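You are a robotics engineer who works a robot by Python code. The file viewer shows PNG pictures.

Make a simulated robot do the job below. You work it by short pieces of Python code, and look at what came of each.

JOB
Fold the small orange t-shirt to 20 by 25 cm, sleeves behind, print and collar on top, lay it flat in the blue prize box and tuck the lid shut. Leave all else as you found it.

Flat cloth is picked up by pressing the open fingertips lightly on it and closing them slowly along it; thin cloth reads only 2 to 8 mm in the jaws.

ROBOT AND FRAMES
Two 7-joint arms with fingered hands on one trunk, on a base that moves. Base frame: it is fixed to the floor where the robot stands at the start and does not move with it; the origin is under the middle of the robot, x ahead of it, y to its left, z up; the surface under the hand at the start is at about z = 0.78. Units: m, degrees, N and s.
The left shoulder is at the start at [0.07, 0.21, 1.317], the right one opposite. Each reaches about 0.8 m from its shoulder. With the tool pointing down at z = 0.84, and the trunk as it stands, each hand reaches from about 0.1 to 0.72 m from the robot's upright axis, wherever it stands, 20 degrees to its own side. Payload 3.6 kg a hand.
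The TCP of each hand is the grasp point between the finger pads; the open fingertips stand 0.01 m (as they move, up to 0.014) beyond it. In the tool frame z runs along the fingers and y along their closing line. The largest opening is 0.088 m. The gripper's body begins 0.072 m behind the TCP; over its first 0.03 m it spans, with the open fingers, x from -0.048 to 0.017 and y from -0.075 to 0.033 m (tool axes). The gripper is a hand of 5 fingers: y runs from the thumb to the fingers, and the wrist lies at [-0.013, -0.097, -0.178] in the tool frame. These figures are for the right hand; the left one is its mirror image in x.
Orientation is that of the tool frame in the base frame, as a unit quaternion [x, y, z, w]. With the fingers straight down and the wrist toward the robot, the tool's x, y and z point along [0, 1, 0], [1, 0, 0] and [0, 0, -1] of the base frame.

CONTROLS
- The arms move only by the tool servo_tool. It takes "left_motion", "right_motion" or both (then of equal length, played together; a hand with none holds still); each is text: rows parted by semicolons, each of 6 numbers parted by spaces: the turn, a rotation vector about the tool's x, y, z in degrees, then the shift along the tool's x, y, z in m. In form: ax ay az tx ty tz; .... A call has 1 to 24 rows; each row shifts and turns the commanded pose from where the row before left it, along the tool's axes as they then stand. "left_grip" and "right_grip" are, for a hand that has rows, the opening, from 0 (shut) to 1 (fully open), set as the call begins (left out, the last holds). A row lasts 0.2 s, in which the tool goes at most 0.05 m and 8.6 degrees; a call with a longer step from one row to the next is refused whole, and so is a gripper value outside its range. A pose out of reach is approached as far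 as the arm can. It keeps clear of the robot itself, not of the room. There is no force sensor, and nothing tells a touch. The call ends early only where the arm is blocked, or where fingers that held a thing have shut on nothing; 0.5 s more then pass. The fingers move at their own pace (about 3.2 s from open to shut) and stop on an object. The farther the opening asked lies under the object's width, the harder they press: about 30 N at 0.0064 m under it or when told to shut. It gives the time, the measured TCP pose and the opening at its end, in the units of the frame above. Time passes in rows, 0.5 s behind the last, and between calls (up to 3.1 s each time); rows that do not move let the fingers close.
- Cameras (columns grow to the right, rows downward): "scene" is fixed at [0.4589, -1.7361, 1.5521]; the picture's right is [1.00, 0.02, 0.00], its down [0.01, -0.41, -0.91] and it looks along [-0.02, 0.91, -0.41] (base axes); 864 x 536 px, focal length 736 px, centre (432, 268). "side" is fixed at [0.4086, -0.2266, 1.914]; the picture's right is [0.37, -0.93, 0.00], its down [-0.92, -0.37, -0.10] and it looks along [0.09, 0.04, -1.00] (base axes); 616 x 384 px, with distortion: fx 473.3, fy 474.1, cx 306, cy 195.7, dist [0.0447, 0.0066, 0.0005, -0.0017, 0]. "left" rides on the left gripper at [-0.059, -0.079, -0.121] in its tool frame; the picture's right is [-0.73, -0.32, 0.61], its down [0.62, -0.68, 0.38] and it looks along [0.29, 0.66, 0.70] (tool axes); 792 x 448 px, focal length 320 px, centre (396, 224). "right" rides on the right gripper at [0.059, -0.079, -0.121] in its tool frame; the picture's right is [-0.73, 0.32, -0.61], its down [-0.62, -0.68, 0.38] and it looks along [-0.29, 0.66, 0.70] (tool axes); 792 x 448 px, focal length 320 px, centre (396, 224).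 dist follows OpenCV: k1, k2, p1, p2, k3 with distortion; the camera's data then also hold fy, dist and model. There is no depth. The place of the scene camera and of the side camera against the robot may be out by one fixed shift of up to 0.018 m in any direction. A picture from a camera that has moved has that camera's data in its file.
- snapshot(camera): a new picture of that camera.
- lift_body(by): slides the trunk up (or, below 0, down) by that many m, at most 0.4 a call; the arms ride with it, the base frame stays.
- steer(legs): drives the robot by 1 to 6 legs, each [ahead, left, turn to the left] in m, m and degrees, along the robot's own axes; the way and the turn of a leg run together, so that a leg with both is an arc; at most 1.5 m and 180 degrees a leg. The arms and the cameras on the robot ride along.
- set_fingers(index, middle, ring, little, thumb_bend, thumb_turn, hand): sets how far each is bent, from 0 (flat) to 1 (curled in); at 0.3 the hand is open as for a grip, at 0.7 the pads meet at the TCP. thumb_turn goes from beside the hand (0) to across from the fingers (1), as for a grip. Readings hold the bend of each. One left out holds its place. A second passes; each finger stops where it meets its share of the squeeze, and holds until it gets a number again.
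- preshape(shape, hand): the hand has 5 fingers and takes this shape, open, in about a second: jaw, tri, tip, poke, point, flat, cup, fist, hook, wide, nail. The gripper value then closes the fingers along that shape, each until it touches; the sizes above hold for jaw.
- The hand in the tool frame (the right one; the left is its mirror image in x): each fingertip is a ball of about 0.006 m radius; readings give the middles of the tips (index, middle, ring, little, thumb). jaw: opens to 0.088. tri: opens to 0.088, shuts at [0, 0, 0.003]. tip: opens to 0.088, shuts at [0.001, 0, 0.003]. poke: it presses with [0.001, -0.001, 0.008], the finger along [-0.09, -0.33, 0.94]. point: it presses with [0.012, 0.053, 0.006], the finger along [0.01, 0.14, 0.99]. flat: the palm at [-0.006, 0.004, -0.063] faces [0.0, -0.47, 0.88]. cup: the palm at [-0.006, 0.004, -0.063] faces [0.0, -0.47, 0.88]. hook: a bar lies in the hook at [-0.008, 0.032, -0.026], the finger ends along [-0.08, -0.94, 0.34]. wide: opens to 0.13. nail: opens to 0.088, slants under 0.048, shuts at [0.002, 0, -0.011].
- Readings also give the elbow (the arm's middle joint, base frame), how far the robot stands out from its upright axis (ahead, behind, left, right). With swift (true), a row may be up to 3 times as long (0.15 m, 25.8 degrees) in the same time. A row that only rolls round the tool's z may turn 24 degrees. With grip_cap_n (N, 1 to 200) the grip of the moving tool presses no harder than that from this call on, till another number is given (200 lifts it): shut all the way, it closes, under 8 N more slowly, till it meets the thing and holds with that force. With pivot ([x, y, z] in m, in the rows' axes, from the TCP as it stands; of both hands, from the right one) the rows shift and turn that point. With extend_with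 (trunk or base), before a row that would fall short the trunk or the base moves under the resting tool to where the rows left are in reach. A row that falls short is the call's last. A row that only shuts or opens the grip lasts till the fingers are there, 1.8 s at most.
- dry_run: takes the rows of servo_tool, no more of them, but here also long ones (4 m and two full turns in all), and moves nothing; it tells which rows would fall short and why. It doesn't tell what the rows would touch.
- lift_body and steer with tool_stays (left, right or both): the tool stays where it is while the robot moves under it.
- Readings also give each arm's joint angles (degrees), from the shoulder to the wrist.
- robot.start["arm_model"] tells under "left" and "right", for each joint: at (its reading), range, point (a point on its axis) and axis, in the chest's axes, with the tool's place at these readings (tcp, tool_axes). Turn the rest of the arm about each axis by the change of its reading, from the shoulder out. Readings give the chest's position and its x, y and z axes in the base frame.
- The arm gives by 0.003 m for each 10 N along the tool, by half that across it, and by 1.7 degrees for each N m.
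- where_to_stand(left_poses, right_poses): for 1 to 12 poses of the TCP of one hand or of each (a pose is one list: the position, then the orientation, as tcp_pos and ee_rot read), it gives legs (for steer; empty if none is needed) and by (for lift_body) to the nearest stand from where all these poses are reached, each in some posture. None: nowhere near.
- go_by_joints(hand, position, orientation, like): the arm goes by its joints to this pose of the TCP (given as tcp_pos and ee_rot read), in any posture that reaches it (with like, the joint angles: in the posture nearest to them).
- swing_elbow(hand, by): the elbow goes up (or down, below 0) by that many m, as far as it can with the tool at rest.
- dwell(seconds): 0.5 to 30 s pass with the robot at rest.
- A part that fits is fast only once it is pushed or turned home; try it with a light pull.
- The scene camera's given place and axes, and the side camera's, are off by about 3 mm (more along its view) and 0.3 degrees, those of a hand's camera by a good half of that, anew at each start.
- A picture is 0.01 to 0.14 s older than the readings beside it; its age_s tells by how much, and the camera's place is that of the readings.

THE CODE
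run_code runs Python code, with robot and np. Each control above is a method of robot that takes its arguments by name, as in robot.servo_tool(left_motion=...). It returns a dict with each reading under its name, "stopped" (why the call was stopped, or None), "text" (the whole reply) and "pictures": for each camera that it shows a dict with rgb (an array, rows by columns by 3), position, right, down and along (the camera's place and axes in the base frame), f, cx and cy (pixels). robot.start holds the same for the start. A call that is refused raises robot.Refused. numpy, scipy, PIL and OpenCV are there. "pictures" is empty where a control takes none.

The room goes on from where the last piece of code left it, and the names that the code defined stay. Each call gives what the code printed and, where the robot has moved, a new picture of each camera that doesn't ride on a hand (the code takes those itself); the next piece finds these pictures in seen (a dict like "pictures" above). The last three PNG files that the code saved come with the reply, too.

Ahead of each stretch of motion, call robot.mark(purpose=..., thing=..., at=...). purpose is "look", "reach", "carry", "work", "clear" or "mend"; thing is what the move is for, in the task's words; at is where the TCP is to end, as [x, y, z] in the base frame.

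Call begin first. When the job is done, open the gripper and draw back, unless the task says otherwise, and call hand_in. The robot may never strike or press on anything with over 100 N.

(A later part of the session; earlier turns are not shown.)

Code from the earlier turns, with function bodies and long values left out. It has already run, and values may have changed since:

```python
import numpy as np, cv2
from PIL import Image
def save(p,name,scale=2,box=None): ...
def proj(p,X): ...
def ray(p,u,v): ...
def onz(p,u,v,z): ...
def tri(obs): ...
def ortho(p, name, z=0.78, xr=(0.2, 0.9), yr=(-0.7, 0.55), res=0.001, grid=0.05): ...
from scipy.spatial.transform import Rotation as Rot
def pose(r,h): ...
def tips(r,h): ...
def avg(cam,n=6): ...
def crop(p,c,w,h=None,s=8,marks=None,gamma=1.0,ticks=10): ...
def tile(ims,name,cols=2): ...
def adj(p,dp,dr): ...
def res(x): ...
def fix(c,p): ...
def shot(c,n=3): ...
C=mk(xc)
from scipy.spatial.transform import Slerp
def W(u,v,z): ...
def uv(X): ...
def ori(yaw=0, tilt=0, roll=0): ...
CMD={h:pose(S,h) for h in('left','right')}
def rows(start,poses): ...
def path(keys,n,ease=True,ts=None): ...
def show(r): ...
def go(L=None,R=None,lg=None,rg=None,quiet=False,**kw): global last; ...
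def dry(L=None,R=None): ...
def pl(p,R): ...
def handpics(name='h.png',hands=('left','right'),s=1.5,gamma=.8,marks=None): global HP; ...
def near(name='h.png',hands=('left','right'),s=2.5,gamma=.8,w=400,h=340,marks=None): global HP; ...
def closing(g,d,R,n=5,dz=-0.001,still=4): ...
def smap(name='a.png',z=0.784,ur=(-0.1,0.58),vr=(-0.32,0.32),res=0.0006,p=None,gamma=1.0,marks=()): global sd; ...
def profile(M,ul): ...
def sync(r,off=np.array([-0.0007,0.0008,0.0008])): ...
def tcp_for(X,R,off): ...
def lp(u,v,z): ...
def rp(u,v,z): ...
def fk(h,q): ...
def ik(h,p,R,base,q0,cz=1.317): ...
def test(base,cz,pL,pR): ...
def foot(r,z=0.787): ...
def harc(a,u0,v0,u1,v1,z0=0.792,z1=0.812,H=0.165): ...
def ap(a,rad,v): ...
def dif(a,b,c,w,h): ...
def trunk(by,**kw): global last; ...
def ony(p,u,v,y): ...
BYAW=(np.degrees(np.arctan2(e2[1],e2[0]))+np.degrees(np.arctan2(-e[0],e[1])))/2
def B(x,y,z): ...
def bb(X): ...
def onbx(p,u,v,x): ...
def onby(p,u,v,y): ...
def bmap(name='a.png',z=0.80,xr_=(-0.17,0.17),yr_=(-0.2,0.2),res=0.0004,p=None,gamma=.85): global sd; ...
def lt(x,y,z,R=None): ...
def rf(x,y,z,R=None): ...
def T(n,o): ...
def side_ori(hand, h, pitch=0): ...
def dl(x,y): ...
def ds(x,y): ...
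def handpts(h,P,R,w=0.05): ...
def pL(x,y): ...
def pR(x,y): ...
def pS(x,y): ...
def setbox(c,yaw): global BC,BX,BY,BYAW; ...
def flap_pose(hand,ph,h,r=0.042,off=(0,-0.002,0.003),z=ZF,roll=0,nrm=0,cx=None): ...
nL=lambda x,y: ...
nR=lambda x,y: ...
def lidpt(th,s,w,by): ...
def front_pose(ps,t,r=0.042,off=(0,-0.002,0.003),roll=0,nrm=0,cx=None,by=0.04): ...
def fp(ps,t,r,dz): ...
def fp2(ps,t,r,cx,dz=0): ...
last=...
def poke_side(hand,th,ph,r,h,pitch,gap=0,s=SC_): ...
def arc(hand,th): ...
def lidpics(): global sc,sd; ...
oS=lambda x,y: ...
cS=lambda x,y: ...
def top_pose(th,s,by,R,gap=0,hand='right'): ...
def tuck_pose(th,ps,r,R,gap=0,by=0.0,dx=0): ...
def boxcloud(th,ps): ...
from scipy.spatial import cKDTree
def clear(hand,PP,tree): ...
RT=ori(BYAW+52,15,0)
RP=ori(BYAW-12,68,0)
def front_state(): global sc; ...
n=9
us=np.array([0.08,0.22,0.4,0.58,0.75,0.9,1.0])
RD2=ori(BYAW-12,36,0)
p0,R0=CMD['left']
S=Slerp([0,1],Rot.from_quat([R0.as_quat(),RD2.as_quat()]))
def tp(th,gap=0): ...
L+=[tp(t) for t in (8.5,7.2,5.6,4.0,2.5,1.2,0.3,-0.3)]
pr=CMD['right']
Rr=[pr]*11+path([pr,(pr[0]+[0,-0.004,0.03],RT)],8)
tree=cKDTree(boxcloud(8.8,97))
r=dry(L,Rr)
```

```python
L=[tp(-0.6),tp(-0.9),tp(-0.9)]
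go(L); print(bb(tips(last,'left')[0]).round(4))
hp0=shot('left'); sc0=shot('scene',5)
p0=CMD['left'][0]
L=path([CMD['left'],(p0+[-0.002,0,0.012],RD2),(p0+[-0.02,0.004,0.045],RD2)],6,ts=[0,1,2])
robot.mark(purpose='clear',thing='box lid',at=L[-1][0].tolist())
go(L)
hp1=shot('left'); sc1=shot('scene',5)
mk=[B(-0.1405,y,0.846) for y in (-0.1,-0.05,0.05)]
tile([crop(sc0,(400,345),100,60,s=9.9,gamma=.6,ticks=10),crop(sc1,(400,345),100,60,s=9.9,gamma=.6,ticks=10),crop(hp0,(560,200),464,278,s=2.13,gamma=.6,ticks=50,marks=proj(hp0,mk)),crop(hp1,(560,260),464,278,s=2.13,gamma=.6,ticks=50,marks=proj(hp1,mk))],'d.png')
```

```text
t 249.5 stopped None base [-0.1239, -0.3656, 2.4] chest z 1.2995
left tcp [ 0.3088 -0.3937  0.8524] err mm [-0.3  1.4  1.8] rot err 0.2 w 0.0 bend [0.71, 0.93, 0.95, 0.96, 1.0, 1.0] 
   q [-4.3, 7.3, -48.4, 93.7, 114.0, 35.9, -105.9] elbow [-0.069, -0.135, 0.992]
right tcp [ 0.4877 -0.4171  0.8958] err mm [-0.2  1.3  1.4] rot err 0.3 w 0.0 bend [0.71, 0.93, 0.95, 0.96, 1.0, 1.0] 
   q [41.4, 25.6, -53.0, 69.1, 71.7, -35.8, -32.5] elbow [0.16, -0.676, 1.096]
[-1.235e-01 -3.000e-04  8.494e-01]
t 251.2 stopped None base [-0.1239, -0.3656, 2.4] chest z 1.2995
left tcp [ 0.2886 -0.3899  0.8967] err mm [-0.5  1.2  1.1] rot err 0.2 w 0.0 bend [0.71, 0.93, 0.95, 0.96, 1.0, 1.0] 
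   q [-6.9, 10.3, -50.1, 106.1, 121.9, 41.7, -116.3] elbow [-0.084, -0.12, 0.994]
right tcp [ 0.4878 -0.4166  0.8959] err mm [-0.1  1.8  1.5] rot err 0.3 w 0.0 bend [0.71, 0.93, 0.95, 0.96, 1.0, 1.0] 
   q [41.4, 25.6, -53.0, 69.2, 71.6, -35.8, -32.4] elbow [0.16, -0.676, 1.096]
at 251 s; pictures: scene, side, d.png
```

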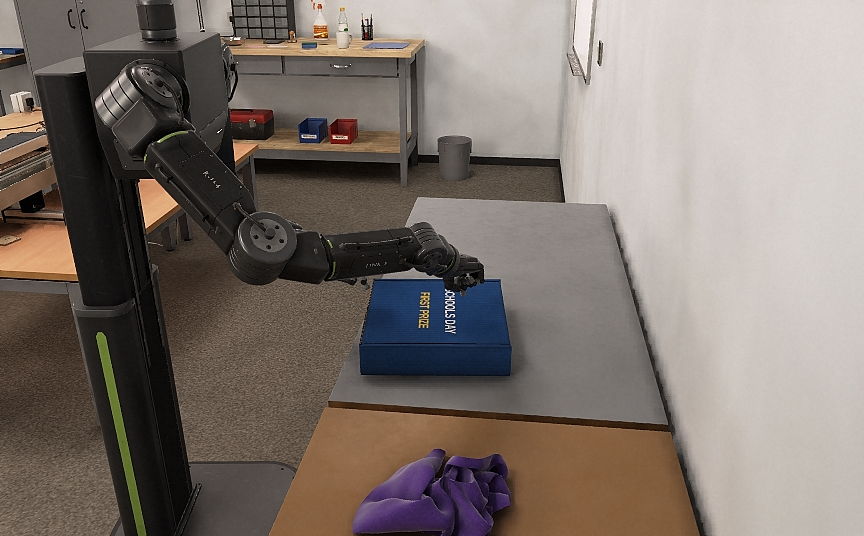

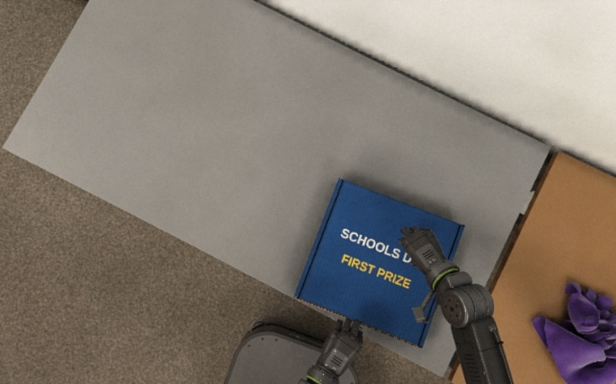

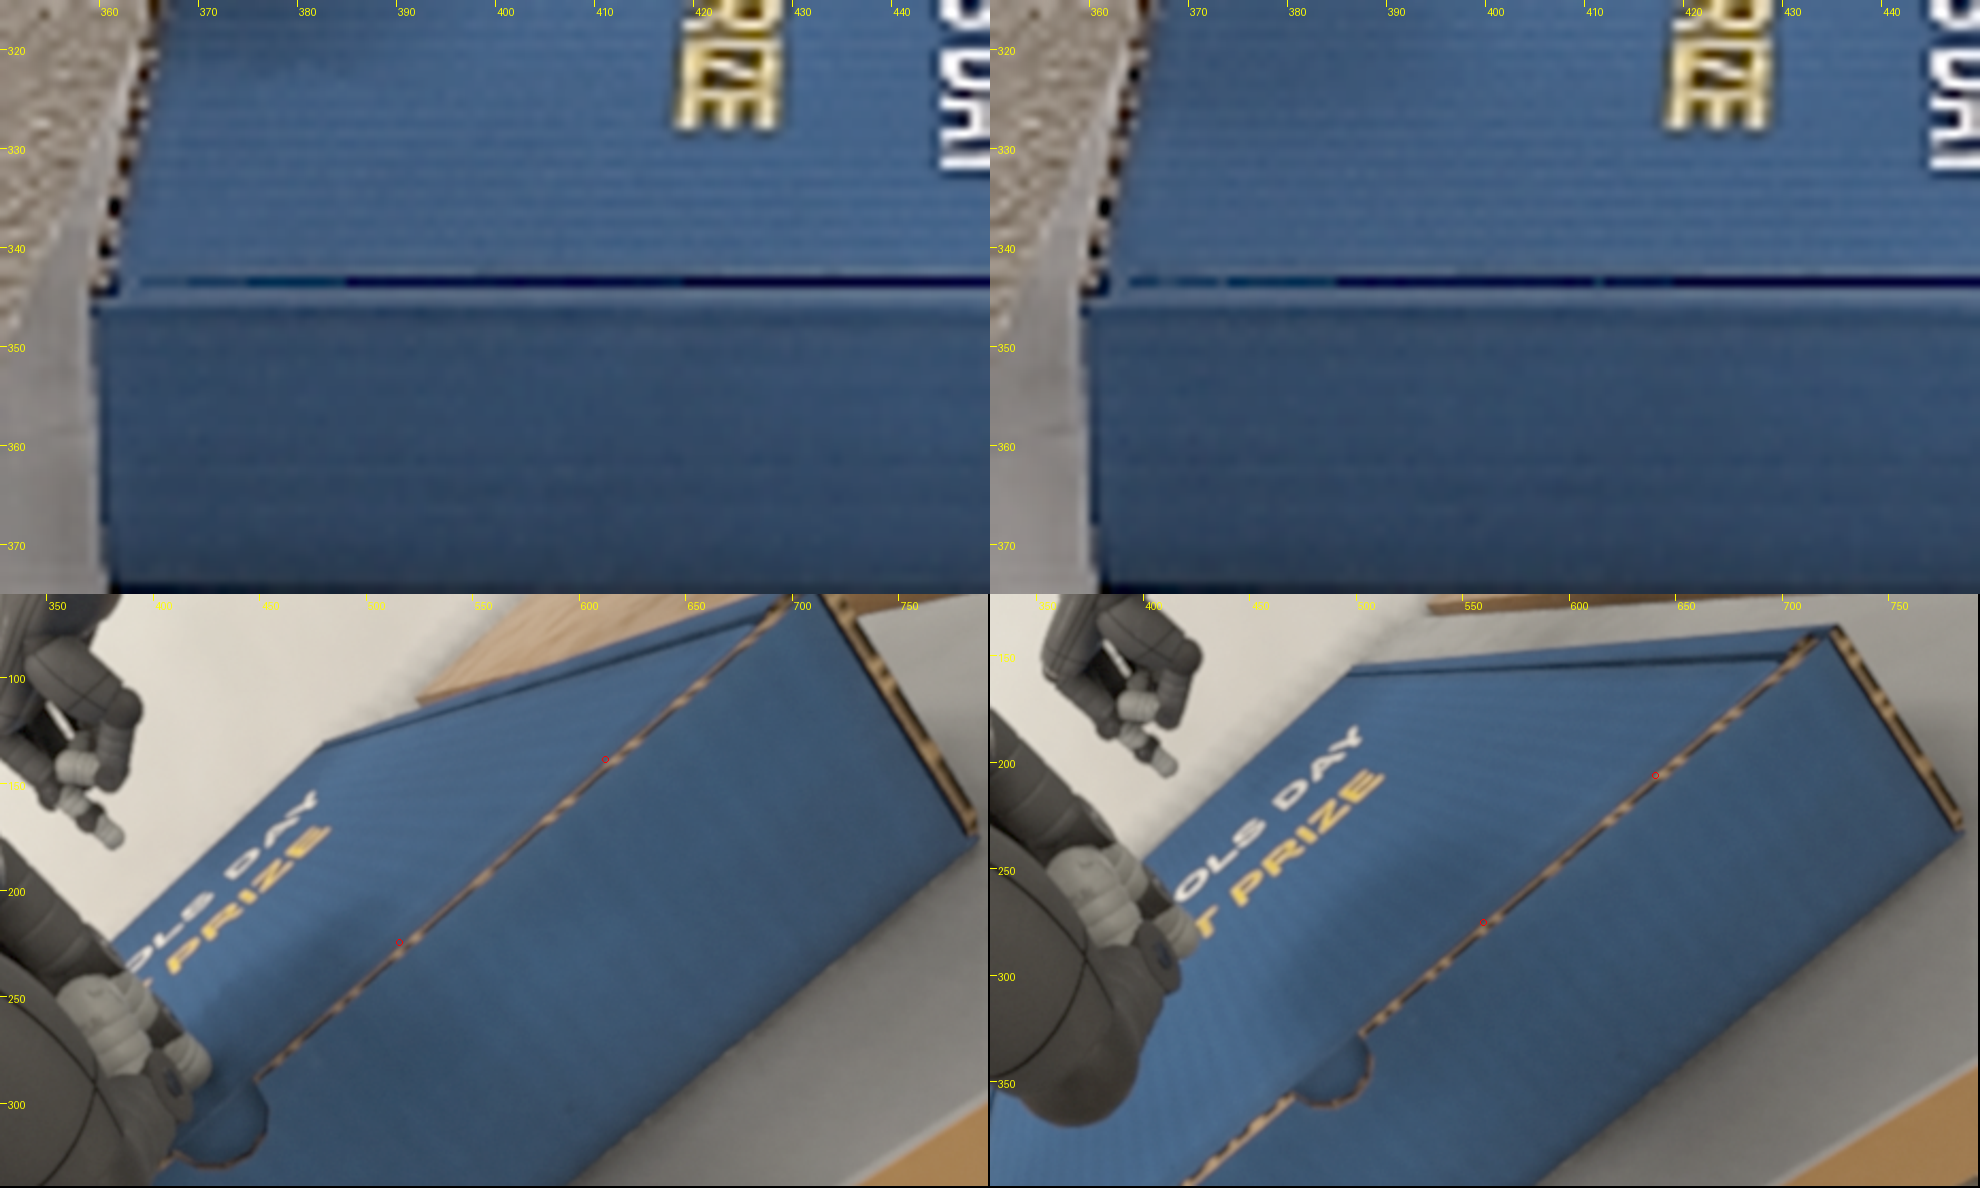

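```python
p0,R0=CMD['left']; L=path([(p0,R0),(B(-0.155,0.06,0.945),ori(BYAW-15,40,0)),(B(-0.16,0.15,0.98),ori(BYAW-18,44,0))],11,ts=[0,1,2])
p0,R0=CMD['right']; Rr=path([(p0,R0),(B(-0.02,-0.10,0.965),ori(BYAW+42,25,0)),(B(-0.12,-0.18,1.0),ori(BYAW+30,38,0))],11,ts=[0,1,2])
r=dry(L,Rr)
if 'every row' in r['text']:
    robot.mark(purpose='clear',thing='blue prize box',at=Rr[-1][0].tolist())
    go(L,Rr,quiet=True)
    robot.preshape(shape='jaw',hand='left'); last=robot.preshape(shape='jaw',hand='right')
    last=robot.dwell(seconds=2); show(last)
    lidpics(); handpics('h.png',gamma=.7)
    s1=shot('side',5); s2=shot('scene',5)
    tile([Image.fromarray(C['side']['rgb'].astype(np.uint8)).resize((864,539)),Image.fromarray(s1['rgb'].astype(np.uint8)).resize((864,539)),Image.fromarray(C['scene']['rgb'].astype(np.uint8)),Image.fromarray(s2['rgb'].astype(np.uint8))],'d.png')
```

```text
every row is in reach
left fingertips at the last pose, as now bent (base frame): [[0.271, -0.245, 0.979], [0.245, -0.227, 1.007], [0.242, -0.212, 1.011], [0.241, -0.2, 1.014], [0.245, -0.24, 1.003]]
right fingertips at the last pose, as now bent (base frame): [[0.313, -0.571, 1.0], [0.293, -0.594, 1.03], [0.294, -0.608, 1.034], [0.295, -0.619, 1.038], [0.29, -0.581, 1.027]]
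t 257.9 stopped None base [-0.1239, -0.3656, 2.4] chest z 1.2991
left tcp [ 0.2703 -0.2439  0.9812] err mm [-0.6  1.5  1.2] rot err 0.3 w 0.0879 bend [0.3, 0.3, 0.3, 0.3, 0.3, 0.97] 
   q [-16.6, 40.7, -34.8, 131.2, 131.5, 30.9, -109.4] elbow [-0.1181, 0.033, 1.059]
right tcp [ 0.3111 -0.5738  1.0017] err mm [-1.2  1.4  1.7] rot err 0.3 w 0.087 bend [0.32, 0.3, 0.3, 0.3, 0.29, 0.97] 
   q [-27.4, 52.6, -2.4, 128.0, 30.5, -12.1, 12.9] elbow [-0.098, -0.818, 1.12]
at 258 s; pictures: scene, side, a.png, h.png, d.png
```

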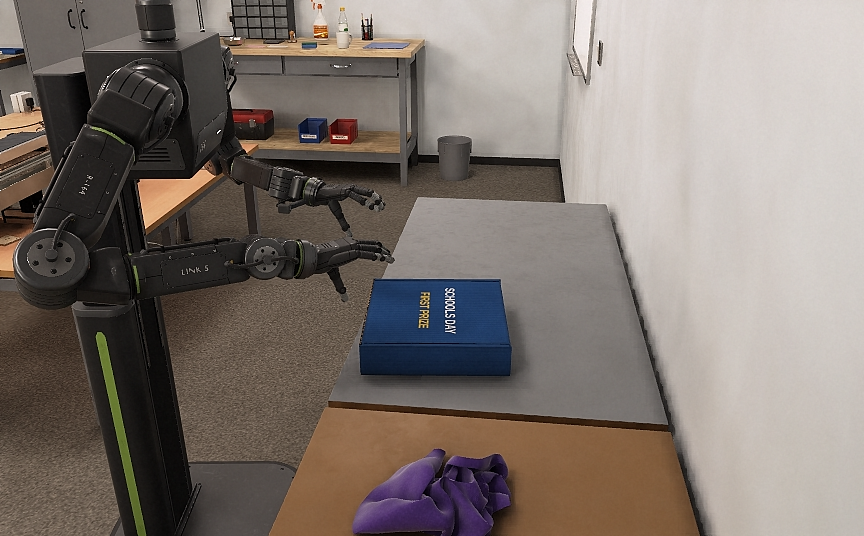

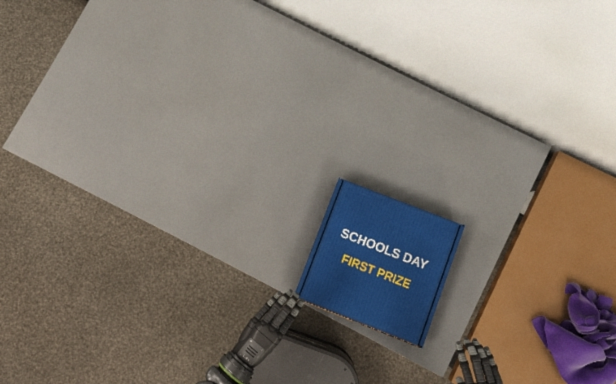

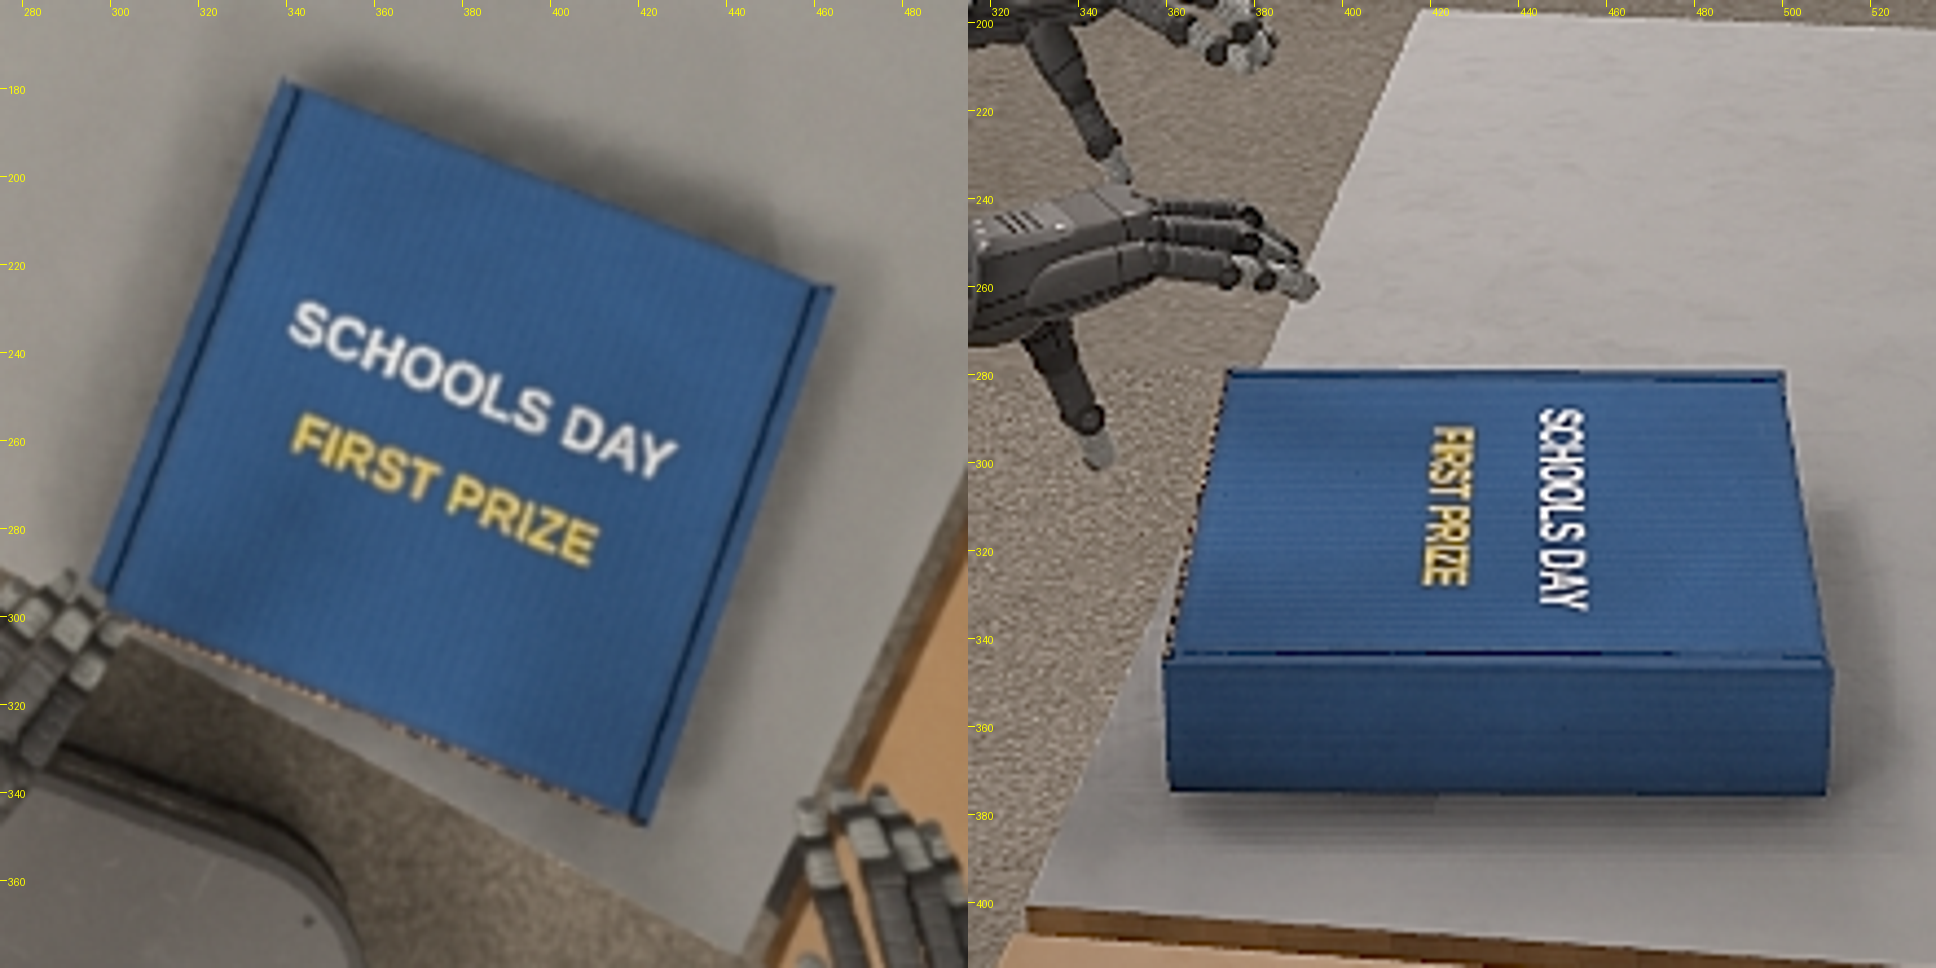

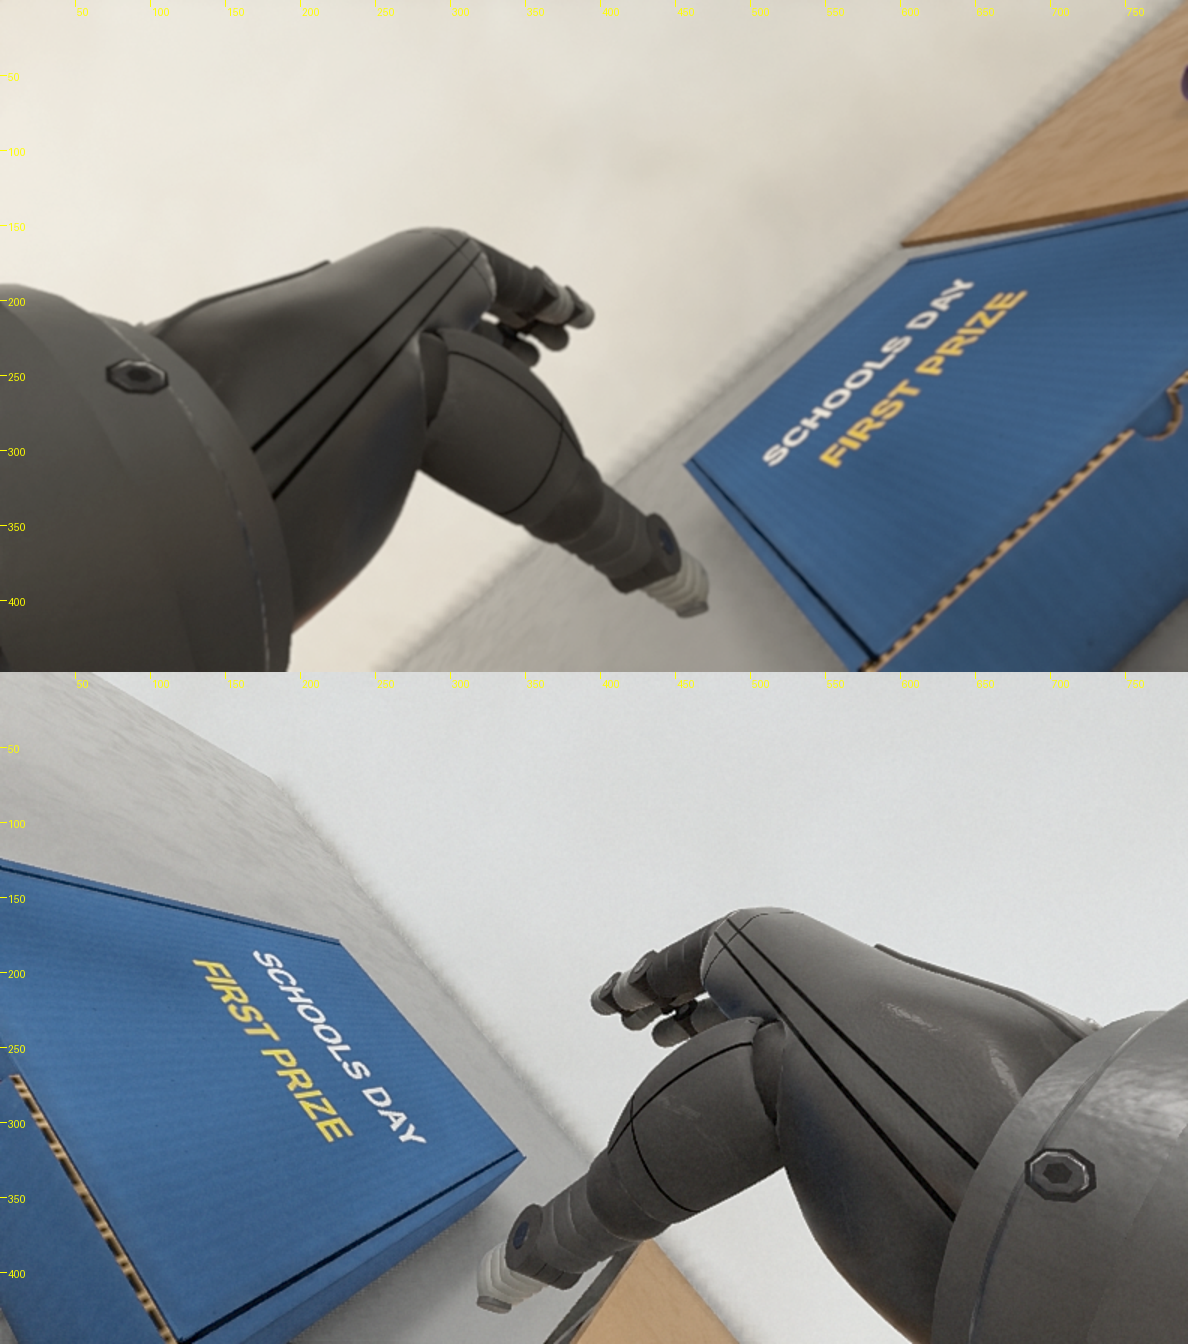

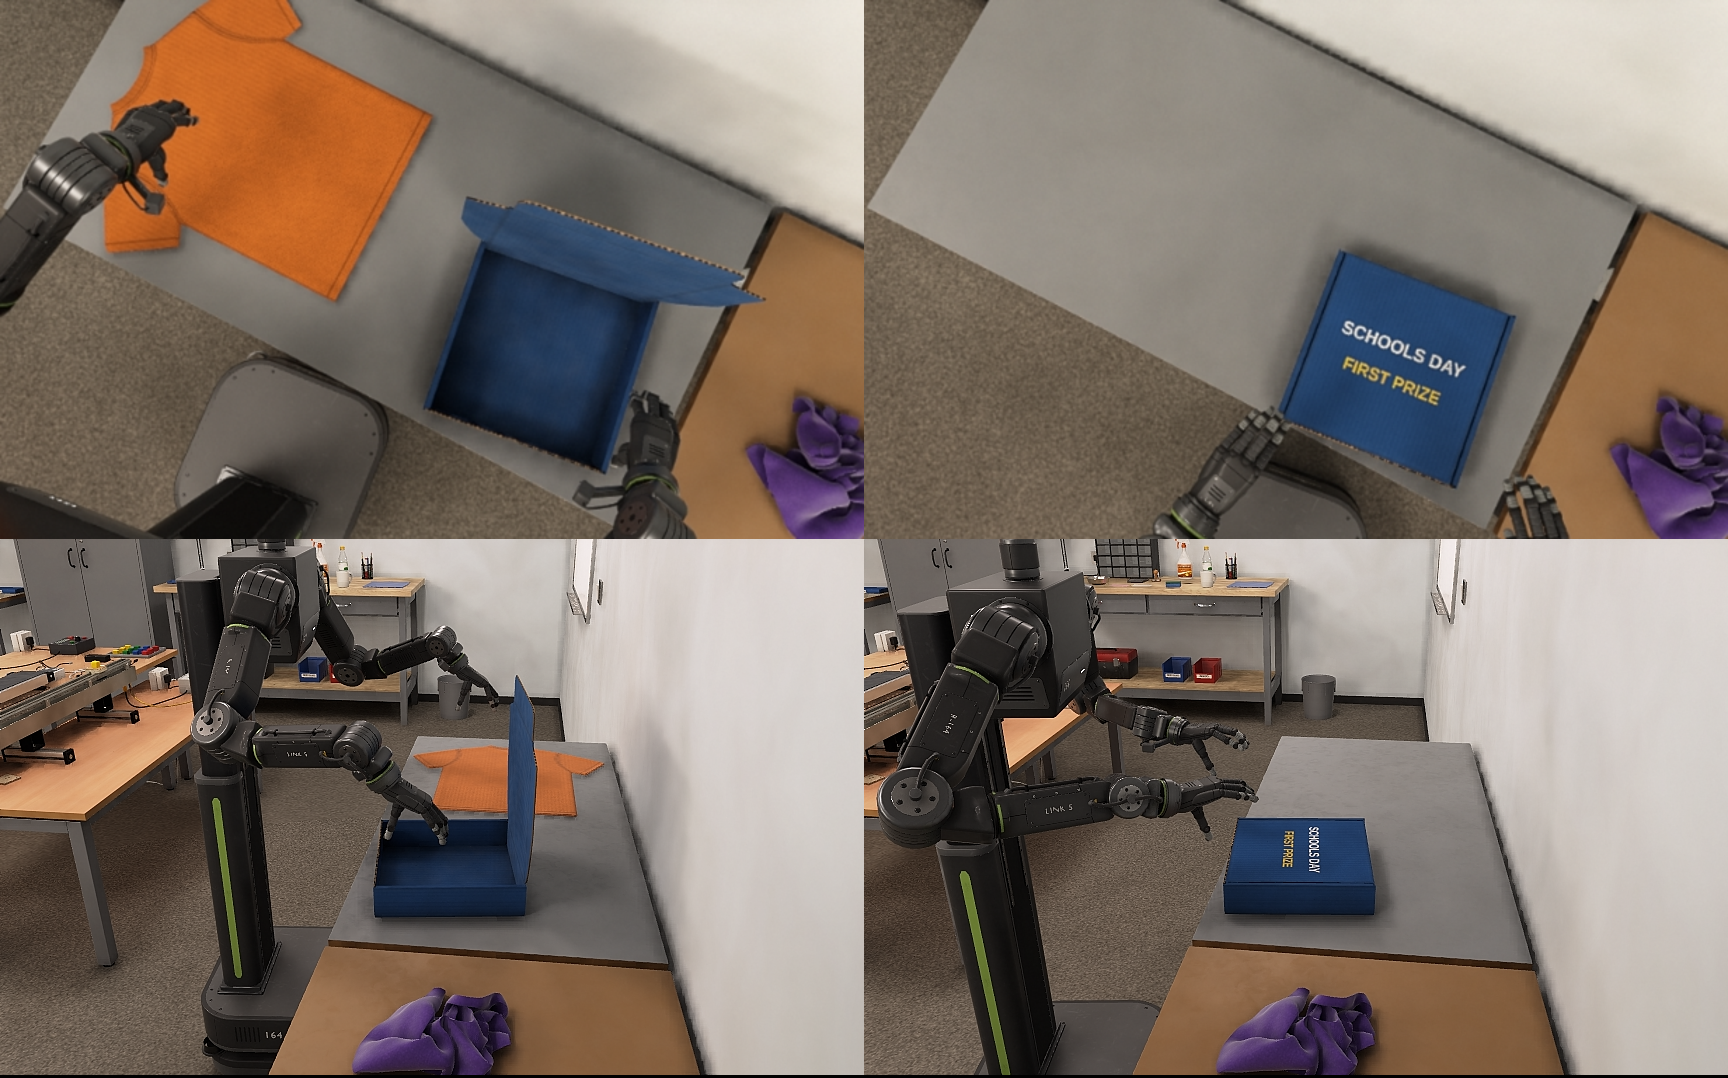

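Request:
hand_in()

```text
Handed in.
```

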